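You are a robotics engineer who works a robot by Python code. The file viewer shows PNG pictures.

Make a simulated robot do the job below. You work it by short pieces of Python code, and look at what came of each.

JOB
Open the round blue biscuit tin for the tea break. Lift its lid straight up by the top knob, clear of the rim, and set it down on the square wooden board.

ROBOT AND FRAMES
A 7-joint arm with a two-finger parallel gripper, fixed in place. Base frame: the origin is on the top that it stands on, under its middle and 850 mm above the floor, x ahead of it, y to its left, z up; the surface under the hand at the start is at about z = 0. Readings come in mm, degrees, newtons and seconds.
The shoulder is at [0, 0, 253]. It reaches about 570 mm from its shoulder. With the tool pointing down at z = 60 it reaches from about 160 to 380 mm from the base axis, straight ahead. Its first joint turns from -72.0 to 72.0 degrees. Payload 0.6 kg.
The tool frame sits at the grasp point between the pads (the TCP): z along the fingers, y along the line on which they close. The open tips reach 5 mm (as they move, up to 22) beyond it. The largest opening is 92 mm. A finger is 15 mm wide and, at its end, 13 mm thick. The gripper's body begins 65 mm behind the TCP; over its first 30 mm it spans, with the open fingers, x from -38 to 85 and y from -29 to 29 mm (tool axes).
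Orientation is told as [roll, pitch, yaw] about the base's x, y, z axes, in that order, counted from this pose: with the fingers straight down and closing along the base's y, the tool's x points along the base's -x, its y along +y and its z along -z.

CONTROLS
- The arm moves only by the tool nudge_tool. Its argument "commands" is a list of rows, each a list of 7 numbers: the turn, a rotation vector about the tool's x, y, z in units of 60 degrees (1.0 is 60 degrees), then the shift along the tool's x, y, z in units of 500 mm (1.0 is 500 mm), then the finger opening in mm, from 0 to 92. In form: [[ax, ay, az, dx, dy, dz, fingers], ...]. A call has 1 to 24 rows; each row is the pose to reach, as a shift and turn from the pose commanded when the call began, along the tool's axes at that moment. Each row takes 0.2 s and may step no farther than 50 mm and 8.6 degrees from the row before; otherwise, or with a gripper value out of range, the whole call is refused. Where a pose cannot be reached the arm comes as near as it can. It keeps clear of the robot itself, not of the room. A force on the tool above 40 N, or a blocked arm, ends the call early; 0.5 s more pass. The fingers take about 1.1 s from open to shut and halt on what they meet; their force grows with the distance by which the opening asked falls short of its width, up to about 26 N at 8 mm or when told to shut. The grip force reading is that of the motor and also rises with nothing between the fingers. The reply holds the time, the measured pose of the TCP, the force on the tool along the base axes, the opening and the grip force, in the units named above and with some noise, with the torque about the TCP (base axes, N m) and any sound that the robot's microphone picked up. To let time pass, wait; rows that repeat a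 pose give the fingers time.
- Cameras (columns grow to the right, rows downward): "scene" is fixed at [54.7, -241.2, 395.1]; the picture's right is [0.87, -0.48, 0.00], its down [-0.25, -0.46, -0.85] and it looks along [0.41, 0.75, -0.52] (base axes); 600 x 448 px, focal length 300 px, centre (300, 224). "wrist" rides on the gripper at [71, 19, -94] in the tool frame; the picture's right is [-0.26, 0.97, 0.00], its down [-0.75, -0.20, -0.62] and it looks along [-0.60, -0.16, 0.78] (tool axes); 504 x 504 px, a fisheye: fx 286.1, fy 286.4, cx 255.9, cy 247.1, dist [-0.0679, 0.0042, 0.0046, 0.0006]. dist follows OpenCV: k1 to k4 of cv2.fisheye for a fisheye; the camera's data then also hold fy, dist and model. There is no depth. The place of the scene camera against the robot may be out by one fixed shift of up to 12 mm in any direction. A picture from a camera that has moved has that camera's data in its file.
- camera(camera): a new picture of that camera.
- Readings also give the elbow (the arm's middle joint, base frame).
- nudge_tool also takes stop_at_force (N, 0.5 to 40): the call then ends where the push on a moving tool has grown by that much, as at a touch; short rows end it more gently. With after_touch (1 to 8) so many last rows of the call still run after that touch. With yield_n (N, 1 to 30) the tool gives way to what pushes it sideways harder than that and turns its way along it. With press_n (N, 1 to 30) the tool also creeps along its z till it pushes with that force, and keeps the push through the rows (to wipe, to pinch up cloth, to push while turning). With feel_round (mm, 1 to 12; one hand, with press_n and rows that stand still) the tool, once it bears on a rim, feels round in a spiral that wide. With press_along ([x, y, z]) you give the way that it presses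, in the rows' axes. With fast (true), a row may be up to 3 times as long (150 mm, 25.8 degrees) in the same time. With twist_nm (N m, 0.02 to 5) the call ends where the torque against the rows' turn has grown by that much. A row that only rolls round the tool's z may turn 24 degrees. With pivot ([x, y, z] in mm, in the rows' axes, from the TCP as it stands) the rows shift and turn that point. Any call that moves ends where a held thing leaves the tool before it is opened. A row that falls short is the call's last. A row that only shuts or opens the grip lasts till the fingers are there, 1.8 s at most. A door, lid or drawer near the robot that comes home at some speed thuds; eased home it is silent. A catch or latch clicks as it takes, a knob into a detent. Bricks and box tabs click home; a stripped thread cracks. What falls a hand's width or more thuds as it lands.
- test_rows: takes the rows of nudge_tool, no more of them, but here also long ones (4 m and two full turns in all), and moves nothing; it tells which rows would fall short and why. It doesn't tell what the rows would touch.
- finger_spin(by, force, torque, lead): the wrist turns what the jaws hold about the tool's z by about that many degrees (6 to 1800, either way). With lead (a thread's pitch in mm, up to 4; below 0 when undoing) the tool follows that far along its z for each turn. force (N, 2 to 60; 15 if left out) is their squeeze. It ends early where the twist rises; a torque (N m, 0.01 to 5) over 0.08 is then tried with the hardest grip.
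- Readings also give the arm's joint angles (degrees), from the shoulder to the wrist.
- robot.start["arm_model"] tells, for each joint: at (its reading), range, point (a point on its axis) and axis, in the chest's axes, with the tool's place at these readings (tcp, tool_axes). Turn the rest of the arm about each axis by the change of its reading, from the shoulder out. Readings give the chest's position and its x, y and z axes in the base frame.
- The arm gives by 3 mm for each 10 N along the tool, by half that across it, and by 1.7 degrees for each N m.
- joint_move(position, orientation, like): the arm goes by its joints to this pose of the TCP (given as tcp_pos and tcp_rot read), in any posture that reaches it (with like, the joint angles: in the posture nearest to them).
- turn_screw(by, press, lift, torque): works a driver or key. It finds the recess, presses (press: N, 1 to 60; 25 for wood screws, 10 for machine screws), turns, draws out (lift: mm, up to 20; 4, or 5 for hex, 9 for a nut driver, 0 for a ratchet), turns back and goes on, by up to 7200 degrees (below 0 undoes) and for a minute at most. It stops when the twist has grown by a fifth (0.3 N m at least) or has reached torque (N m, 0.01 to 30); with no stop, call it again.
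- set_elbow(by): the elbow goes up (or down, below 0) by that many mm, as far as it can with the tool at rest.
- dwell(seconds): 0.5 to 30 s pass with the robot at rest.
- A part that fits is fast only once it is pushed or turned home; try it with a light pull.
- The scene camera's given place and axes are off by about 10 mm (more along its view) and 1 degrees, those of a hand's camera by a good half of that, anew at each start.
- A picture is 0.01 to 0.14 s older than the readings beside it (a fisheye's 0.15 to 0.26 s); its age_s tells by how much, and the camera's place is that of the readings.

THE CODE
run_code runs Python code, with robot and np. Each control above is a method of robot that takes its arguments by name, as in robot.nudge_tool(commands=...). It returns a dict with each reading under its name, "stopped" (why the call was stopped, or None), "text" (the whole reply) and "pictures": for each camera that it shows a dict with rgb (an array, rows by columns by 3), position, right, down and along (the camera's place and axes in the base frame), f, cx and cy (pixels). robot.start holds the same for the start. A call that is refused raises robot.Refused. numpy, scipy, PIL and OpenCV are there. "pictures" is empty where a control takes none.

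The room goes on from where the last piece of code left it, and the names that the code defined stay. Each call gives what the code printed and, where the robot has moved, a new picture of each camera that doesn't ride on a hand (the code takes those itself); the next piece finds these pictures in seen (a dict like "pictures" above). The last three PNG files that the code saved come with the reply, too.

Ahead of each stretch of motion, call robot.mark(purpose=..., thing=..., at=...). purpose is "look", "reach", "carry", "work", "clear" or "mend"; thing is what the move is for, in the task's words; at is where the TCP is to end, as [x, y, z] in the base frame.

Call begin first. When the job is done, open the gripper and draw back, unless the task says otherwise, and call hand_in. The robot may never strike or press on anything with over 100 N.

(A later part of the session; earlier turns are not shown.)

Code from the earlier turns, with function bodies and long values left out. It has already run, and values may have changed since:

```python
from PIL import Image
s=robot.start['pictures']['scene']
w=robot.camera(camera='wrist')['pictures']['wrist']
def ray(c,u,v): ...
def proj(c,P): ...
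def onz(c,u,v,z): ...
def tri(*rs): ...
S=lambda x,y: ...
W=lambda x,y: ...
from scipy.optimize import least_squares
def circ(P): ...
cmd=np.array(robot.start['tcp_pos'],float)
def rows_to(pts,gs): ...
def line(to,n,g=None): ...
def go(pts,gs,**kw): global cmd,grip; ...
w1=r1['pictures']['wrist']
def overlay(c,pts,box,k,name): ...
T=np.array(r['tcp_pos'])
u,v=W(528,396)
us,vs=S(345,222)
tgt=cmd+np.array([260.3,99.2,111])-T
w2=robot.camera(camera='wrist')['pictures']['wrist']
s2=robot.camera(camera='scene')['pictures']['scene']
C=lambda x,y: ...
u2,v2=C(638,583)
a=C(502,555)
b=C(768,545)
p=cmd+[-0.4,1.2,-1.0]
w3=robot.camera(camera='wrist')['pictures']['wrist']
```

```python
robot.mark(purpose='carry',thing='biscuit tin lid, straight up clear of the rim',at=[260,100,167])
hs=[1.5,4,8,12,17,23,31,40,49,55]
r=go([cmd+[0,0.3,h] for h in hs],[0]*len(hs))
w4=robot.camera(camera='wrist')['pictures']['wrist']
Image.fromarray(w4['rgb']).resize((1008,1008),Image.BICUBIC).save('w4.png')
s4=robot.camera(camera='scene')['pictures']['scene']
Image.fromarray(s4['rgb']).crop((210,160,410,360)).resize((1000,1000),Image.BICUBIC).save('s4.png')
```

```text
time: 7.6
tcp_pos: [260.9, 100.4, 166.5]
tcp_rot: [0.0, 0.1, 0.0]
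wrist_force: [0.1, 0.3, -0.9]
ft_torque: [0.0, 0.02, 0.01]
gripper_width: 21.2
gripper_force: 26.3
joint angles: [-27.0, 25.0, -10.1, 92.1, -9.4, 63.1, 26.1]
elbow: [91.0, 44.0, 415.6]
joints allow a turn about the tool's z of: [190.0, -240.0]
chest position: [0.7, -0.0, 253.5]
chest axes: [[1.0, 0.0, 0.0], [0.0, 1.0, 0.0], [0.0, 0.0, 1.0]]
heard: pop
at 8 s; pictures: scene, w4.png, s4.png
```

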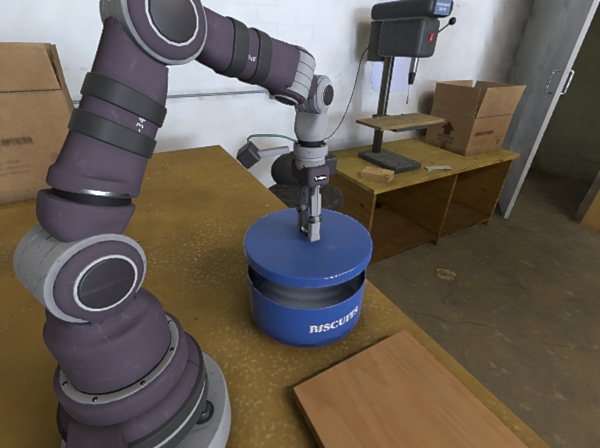

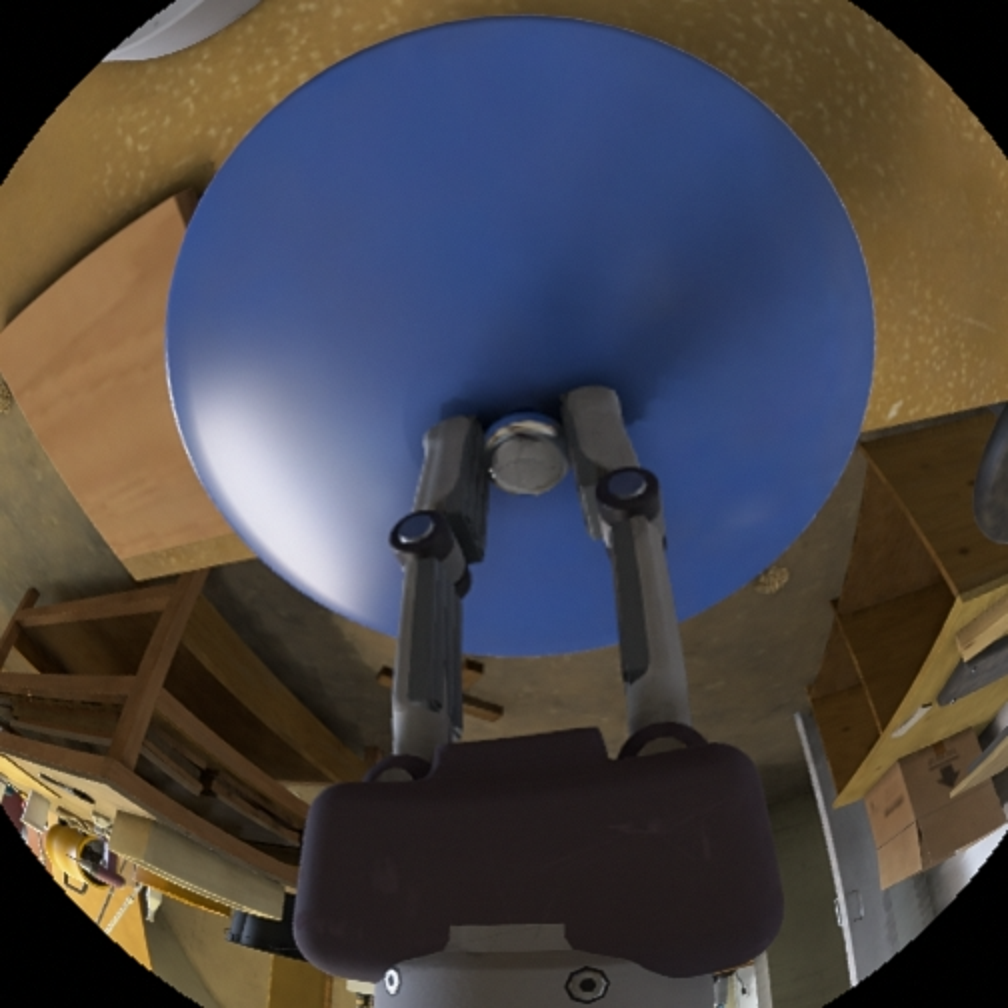

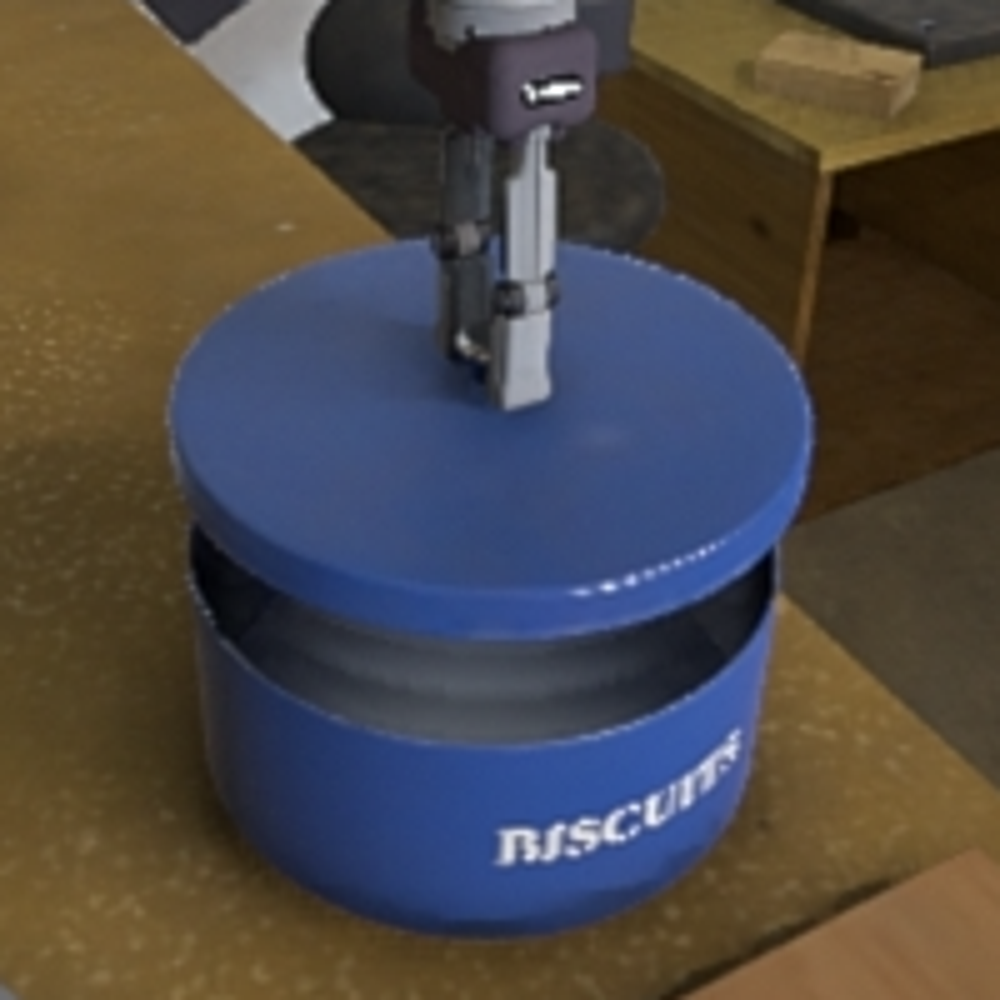

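```python
from scipy.spatial.transform import Rotation as Rt
def adj(c,q):
    R=Rt.from_rotvec(np.radians(q[3:6])); d=dict(c); d['position']=c['position']+q[:3]
    for k in('right','down','along'): d[k]=R.apply(np.array(c[k]))
    return d
def corners(b):
    cx,cy,z,h,a=b; a=np.radians(a); M=np.array([[np.cos(a),-np.sin(a)],[np.sin(a),np.cos(a)]])
    return [np.array([*(M@np.array(p)*h+[cx,cy]),z]) for p in [(-1,1),(1,1),(1,-1),(-1,-1)]]
A=lambda x,y:(160+(x+.5)/6-.5,160+(y+.5)/6-.5)
B=lambda x,y:(280+(x+.5)/14-.5,200+(y+.5)/14-.5)
Cc=lambda x,y:(100+(x+.5)/4-.5,170+(y+.5)/4-.5)
extra=[]
def res(q):
    qw,qs,b,K=q[:6],q[6:12],q[12:17],q[17:20]; j=q[20:26].reshape(2,3)
    c=corners(b); sc=adj(s,qs); a0=adj(w,qw+np.r_[j[0],0,0,0]); a1=adj(w1,qw+np.r_[j[1],0,0,0])
    nom=dict(w); nom['position']=np.array([-71,19,94.]); an=adj(nom,qw)
    ob=[(sc,c[0],S(295,752)),(sc,c[1],S(740,520)),(a0,c[0],W(193,397)),(a0,c[3],W(58,462)),(a0,c[2],W(165,609)),
        (a1,c[0],W(166,214)),(a1,c[1],W(325,532)),(a1,c[2],W(123,577)),
        (sc,K,S(345,222)),(a0,K,W(395,544)),(a1,K,W(528,396)),
        (an,[-7.5,-23.75,-20],A(302,344)),(an,[7.5,-23.75,-20],A(362,488)),(an,[-7.5,23.75,-20],A(895,207)),
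        (an,[-7.5,-46,-5],Cc(248,302)),(an,[7.5,-46,-5],Cc(301,393)),(an,[-7.5,46,-5],Cc(1060,122)),
        (sc,T+[-7.5,-36.75,-20],B(455,760)),(sc,T+[7.5,-36.75,-20],B(578,718)),(sc,T+[-7.5,23.75,-20],B(183,492))]
    out=[(proj(cc,np.array(P,float))[0]-uv)/0.8 for cc,P,uv in ob]
    e=proj(sc,np.array([c[1],c[2]])); d=(e[1]-e[0])/np.linalg.norm(e[1]-e[0]); x=np.array(S(1235,992))-e[0]; out.append([d[0]*x[1]-d[1]*x[0]])
    out+= [qw[:3]/3.5,qw[3:]/.4,qs[:3]/7,qs[3:]/.7,j.ravel()/.8,(K[:2]-[260.2,100.3])/1]
    return np.concatenate(out)
q0=np.r_[np.zeros(12),260,-141,16,100,0,260,100,101,np.zeros(6)]
f=least_squares(res,q0); print(f.x[:12],f.x[12:17],f.x[17:20],np.abs(f.fun).max())
print(np.sqrt(np.diag(np.linalg.inv(f.jac.T@f.jac)))[12:17])
```

```text
[-0.4 -2.9  0.2  0.1  0.1  0.1  3.2 -0.2  2.5  0.4 -0.8  0.2] [ 260.3 -140.5   16.    98.7    0.1] [260.1  99.7 101.8] 1.0841980057593048
[1.4 2.1 2.  0.9 0.3]
at 8 s; pictures: none, as the robot has not moved
```

```python
off=cmd-np.array(r['tcp_pos']); print(off)
st=cmd.copy(); end=np.array([260.3,-140.5,78])+off
# level run, then a quarter ellipse down onto the board
ys=np.linspace(st[1],end[1]+55,100); th=np.linspace(0,np.pi/2,100)
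path=np.r_[np.c_[ys,np.full(100,st[2])],np.c_[end[1]+55-55*np.sin(th),st[2]-65*(1-np.cos(th))][1:],[[end[1],end[2]]]]
L=np.r_[0,np.cumsum(np.linalg.norm(np.diff(path,axis=0),axis=1))]
n=16;t=np.arange(1,n+1)/n;e=t*t*(3-2*t)
pts=[np.array([st[0]+(end[0]-st[0])*k,np.interp(k*L[-1],L,path[:,0]),np.interp(k*L[-1],L,path[:,1])]) for k in e]
print(np.array(pts))
tr=robot.test_rows(commands=rows_to(pts,[0]*n))['text'];print(tr)
if 'every row is in reach' in tr:
    robot.mark(purpose='carry',thing='biscuit tin lid to the square wooden board',at=[260,-140.5,61])
    r=go(pts,[0]*n)
    w5=robot.camera(camera='wrist')['pictures']['wrist']
    Image.fromarray(w5['rgb']).resize((1008,1008),Image.BICUBIC).save('w5.png')
    s5=robot.camera(camera='scene')['pictures']['scene']
    Image.fromarray(s5['rgb']).crop((220,200,600,448)).resize((1520,992),Image.BICUBIC).save('s5.png')
```

```text
[-0.4 -1.4  1.1]
[[ 260.5   95.6  167.6]
 [ 260.5   85.9  167.6]
 [ 260.4   71.   167.6]
 [ 260.4   51.5  167.6]
 [ 260.4   28.5  167.6]
 [ 260.3    2.9  167.6]
 [ 260.3  -24.6  167.6]
 [ 260.2  -52.9  167.6]
 [ 260.1  -81.2  167.6]
 [ 260.1 -107.9  162.7]
 [ 260.  -127.5  146.4]
 [ 260.  -138.2  126.2]
 [ 260.  -141.8  107.1]
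 [ 259.9 -141.9   92.2]
 [ 259.9 -141.9   82.5]
 [ 259.9 -141.9   79.1]]
every row is in reach
time: 11.3
tcp_pos: [261.0, -140.3, 78.2]
tcp_rot: [0.0, 0.1, 0.0]
wrist_force: [-0.3, 1.2, -1.2]
ft_torque: [-0.03, 0.02, -0.02]
gripper_width: 21.2
gripper_force: 25.3
joint angles: [13.5, 45.4, -27.3, 90.8, -26.8, 44.0, -14.2]
elbow: [141.9, -43.1, 369.3]
joints allow a turn about the tool's z of: [240.0, -180.0]
chest position: [0.7, -0.0, 253.5]
chest axes: [[1.0, 0.0, 0.0], [0.0, 1.0, 0.0], [0.0, 0.0, 1.0]]
at 11 s; pictures: scene, w5.png, s5.png
```

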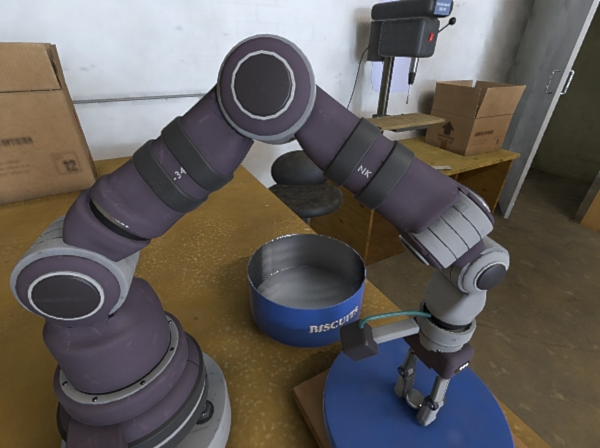

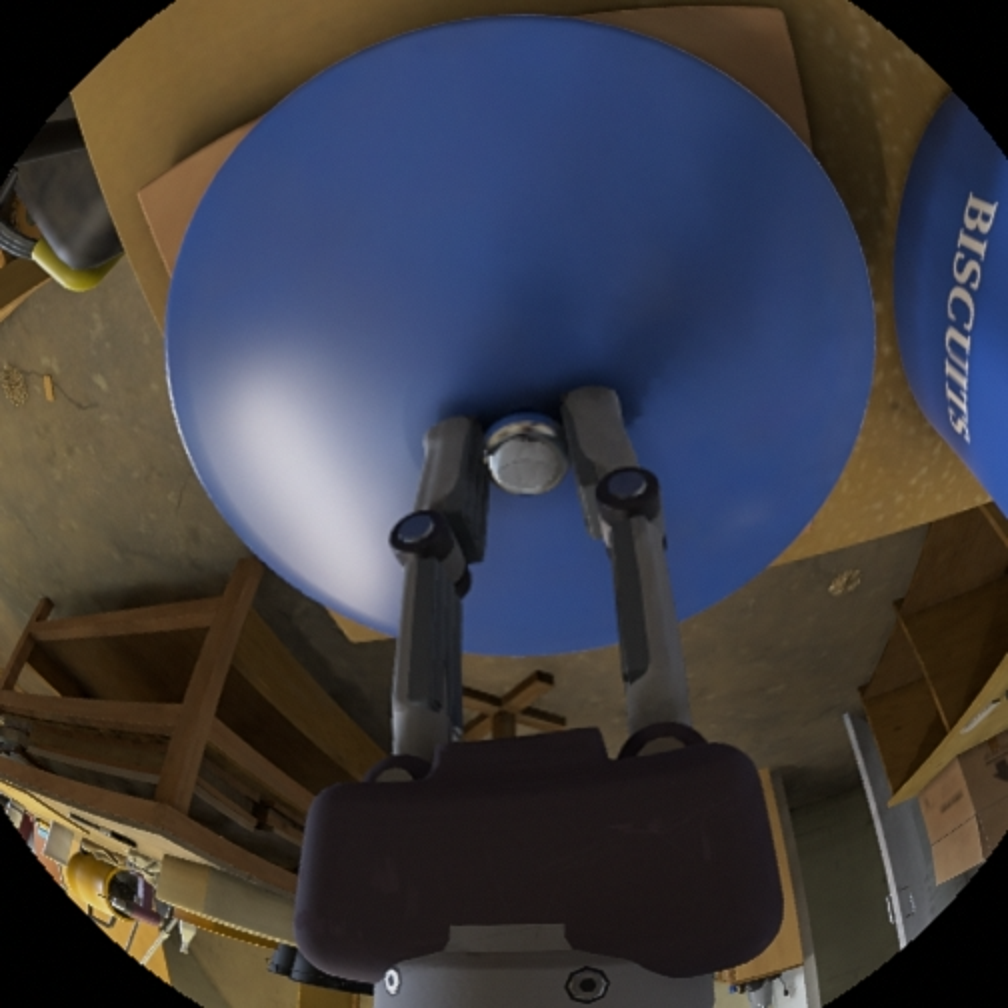

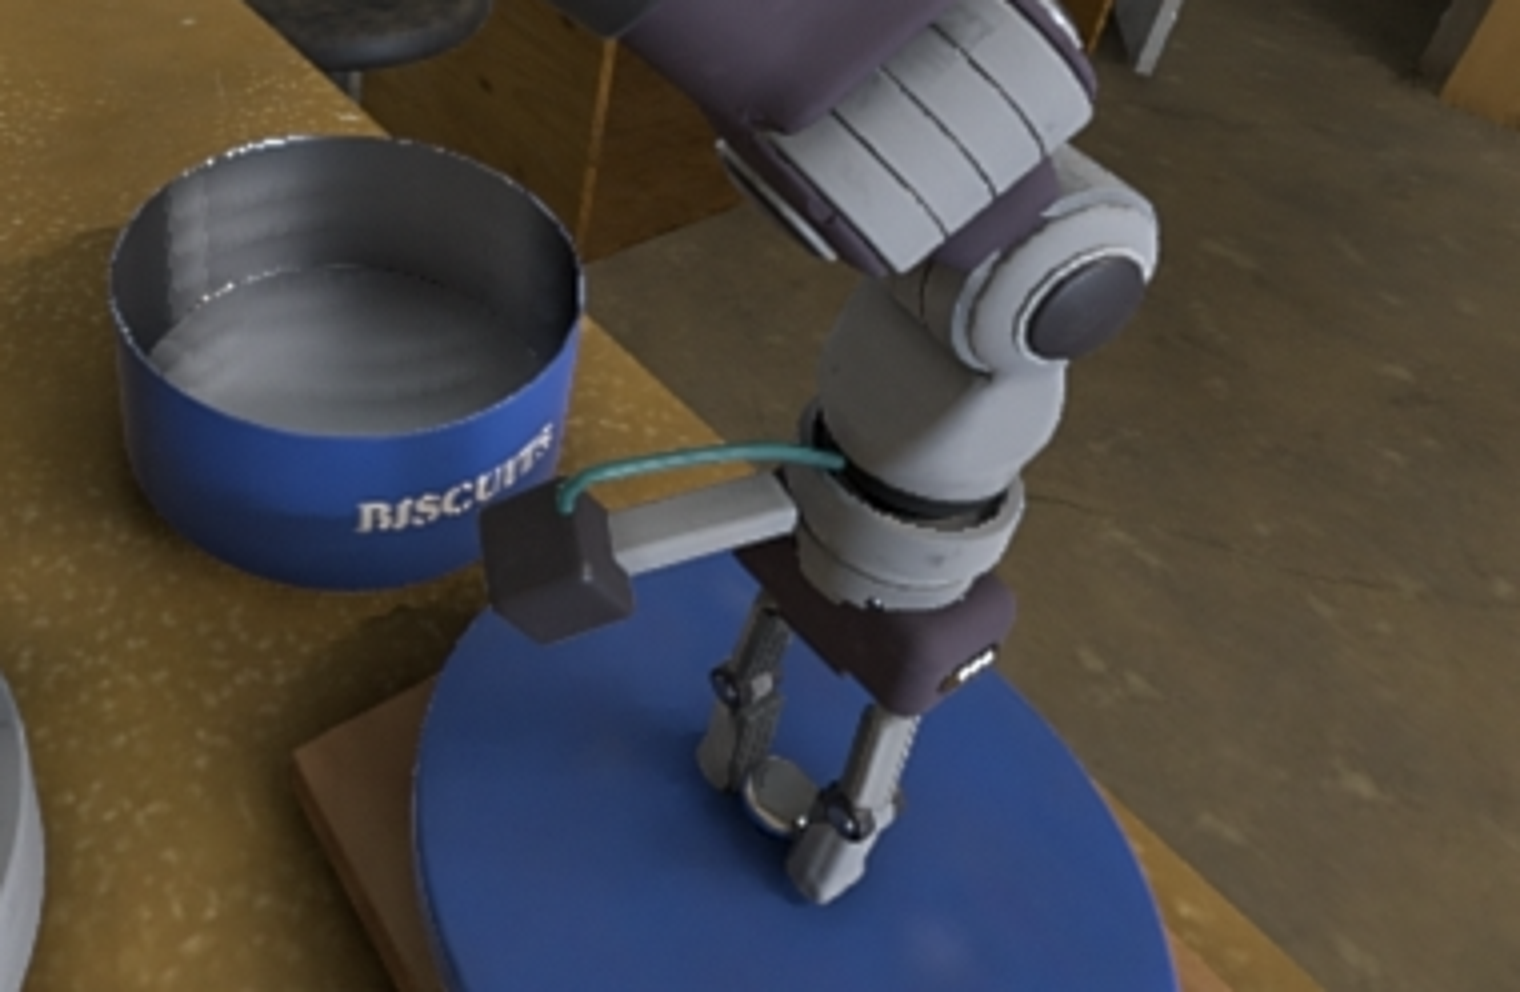

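```python
a5=adj(w5,f.x[:6]); print(w5['position'])
for z in (14,16,18):
    a,b=onz(a5,*W(783,9),z),onz(a5,*W(138,193),z); print(z,a,b,(a+b)/2,np.linalg.norm(a-b))
lp=[(166,340),(195,215),(260,118),(380,44),(520,14),(660,42),(770,108),(845,210),(876,330),(860,450),(780,560),(690,620),(530,657),(340,615),(250,552),(190,455)]
for z in (48,50,52,54): print(z,circ(np.array([onz(a5,*W(*p),z) for p in lp])))
```

```text
[ 188.7 -121.8  172.2]
14 [160.4 -38.1  14. ] [ 160.8 -240.8   14. ] [ 160.6 -139.4   14. ] 202.6734839073969
16 [160.7 -39.2  16. ] [ 161.1 -239.3   16. ] [ 160.9 -139.2   16. ] 200.11434435837506
18 [161.1 -40.3  18. ] [ 161.5 -237.8   18. ] [ 161.3 -139.1   18. ] 197.5552048093532
48 (array([ 262.3, -140.7,  101.8]), np.float64(0.6897214970051758))
50 (array([ 261.1, -140.5,  100.1]), np.float64(0.6786320046229376))
52 (array([ 259.9, -140.2,   98.5]), np.float64(0.6675425122406895))
54 (array([ 258.7, -140. ,   96.9]), np.float64(0.6564530198584475))
at 11 s; pictures: none, as the robot has not moved
```

```python
robot.mark(purpose='carry',thing='biscuit tin lid down on the square wooden board',at=[260.5,-139.5,61])
hs=[4,8,11,13,14.5,16,17.5,19,20.5,22,23.5,25]
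r=go([cmd+[0,min(.8,h/10),-h] for h in hs],[0]*len(hs),stop_at_force=3.5)
print(r['stopped'])
w6=robot.camera(camera='wrist')['pictures']['wrist']
Image.fromarray(w6['rgb']).resize((1008,1008),Image.BICUBIC).save('w6.png')
```

```text
time: 13.6
tcp_pos: [260.0, -139.9, 59.4]
tcp_rot: [-0.1, 0.1, 0.0]
wrist_force: [0.6, -0.1, -0.1]
ft_torque: [-0.11, 0.01, -0.05]
gripper_width: 21.2
gripper_force: 26.3
joint angles: [13.7, 48.8, -26.6, 90.9, -26.2, 40.5, -14.4]
elbow: [150.7, -46.7, 364.4]
joints allow a turn about the tool's z of: [240.0, -180.0]
chest position: [0.7, -0.0, 253.5]
chest axes: [[1.0, 0.0, 0.0], [0.0, 1.0, 0.0], [0.0, 0.0, 1.0]]
stopped in row 9: the force on the tool changed by as much as was asked; the commanded pose now lies on the row's line, as far along as the tool got
stopped in row 9: the force on the tool changed by as much as was asked; the commanded pose now lies on the row's line, as far along as the tool got
at 14 s; pictures: scene, w6.png
```

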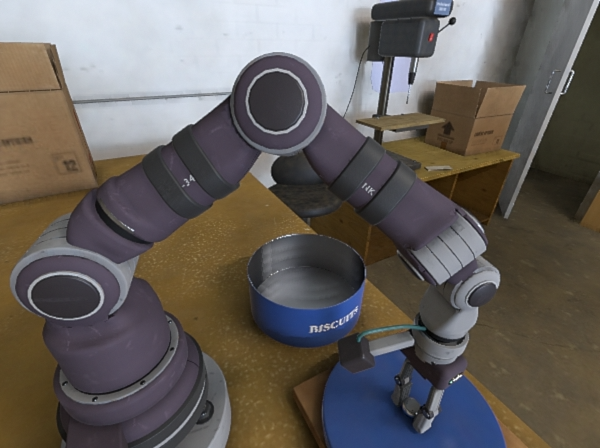

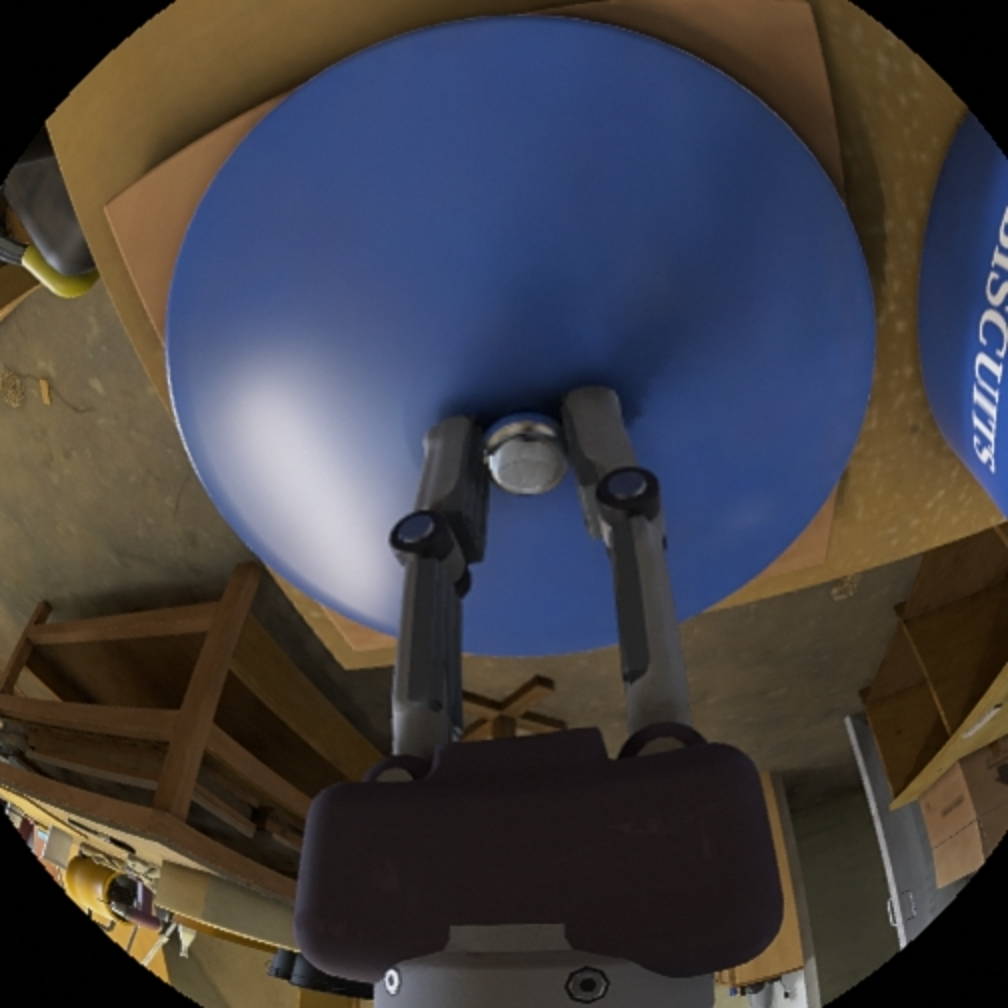

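```python
robot.mark(purpose='clear',thing='biscuit tin lid',at=[260,-140,170])
hs=[0,0,0,5,20,45,75,100,110]
r=go([cmd+[0,0,h] for h in hs],[55]*3+[62,70,78,85,92,92])
w7=robot.camera(camera='wrist')['pictures']['wrist']
Image.fromarray(w7['rgb']).resize((1008,1008),Image.BICUBIC).save('w7.png')
s7=robot.camera(camera='scene')['pictures']['scene']
Image.fromarray(s7['rgb']).crop((220,200,600,448)).resize((1520,992),Image.BICUBIC).save('s7.png')
```

```text
time: 16.6
tcp_pos: [259.0, -140.6, 170.4]
tcp_rot: [0.0, 0.0, 0.0]
wrist_force: [0.6, -0.6, -0.8]
ft_torque: [-0.02, 0.02, -0.02]
gripper_width: 91.5
gripper_force: 0.1
joint angles: [16.6, 31.4, -24.1, 82.3, -30.7, 65.5, -9.2]
elbow: [112.1, -40.5, 403.3]
joints allow a turn about the tool's z of: [250.0, -190.0]
chest position: [0.7, -0.0, 253.5]
chest axes: [[1.0, 0.0, 0.0], [0.0, 1.0, 0.0], [0.0, 0.0, 1.0]]
at 17 s; pictures: scene, w7.png, s7.png
```

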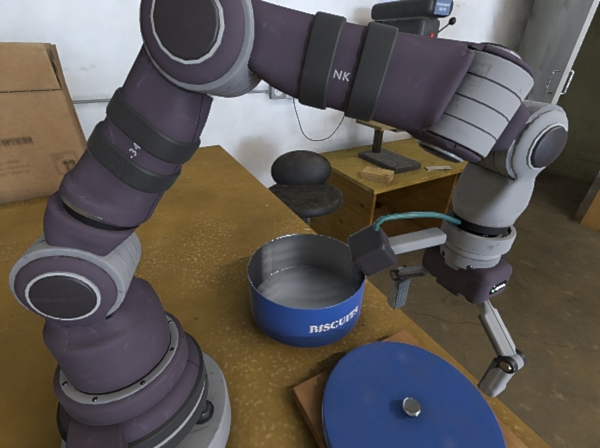

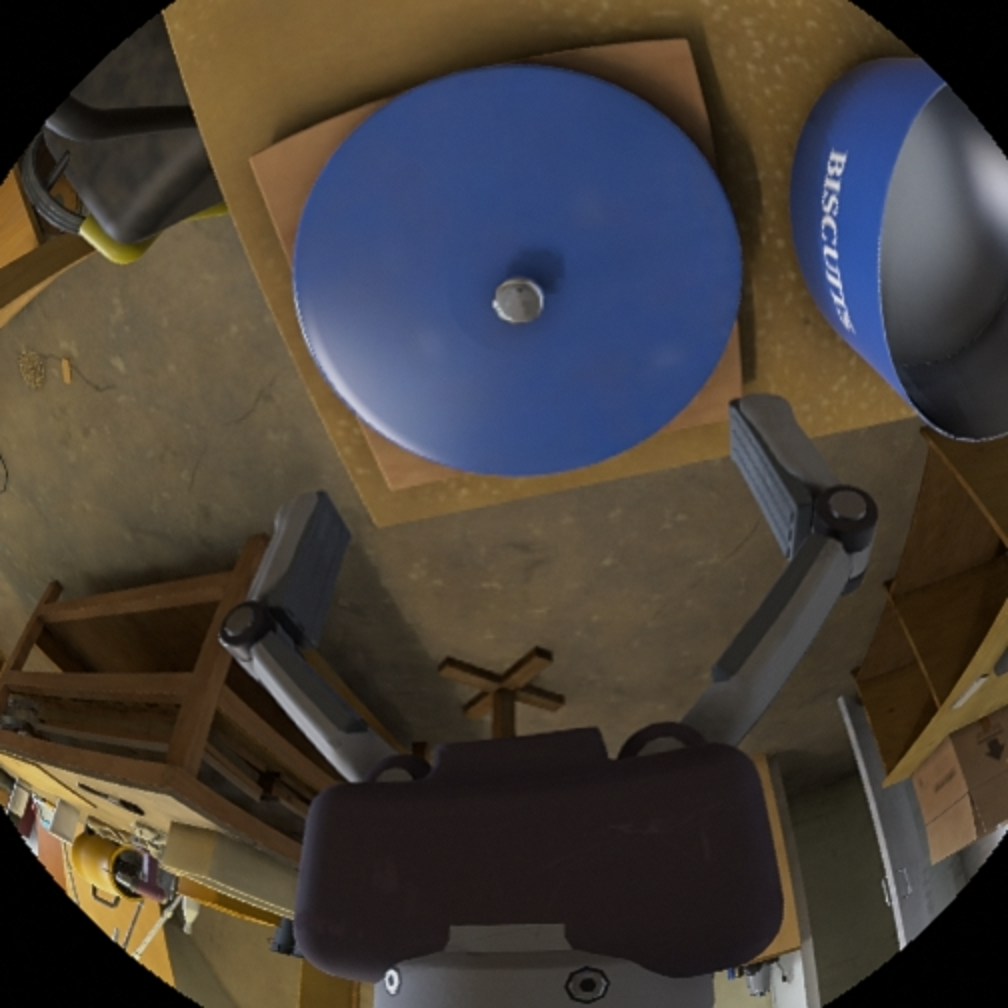

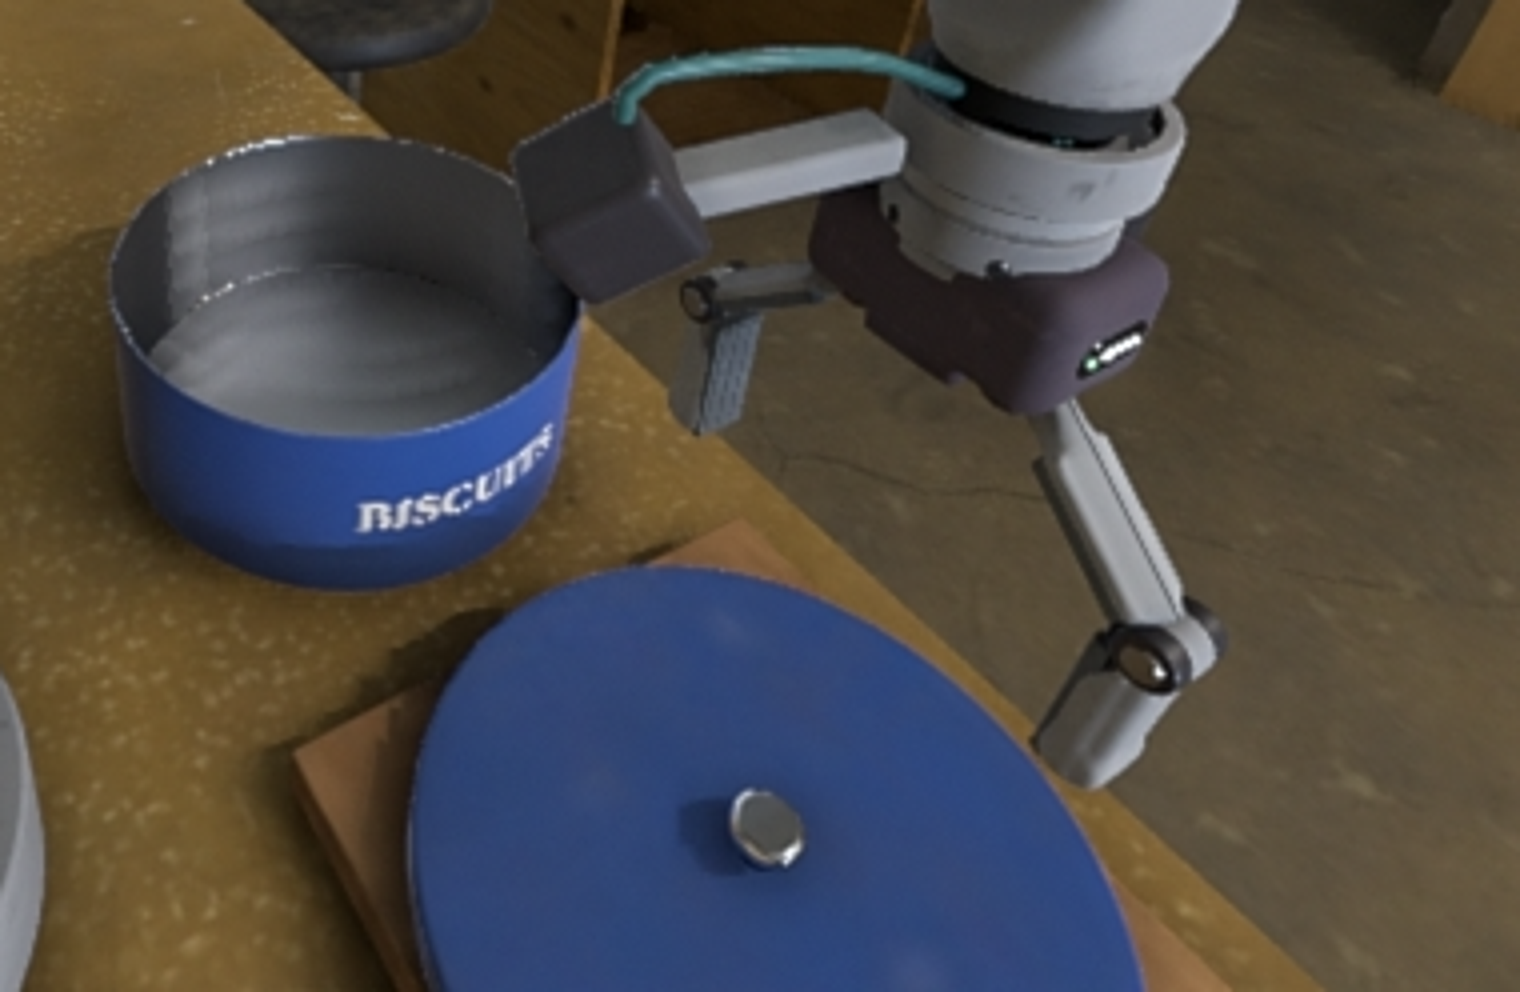

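Request:
hand_in()

```text
Handed in.
```

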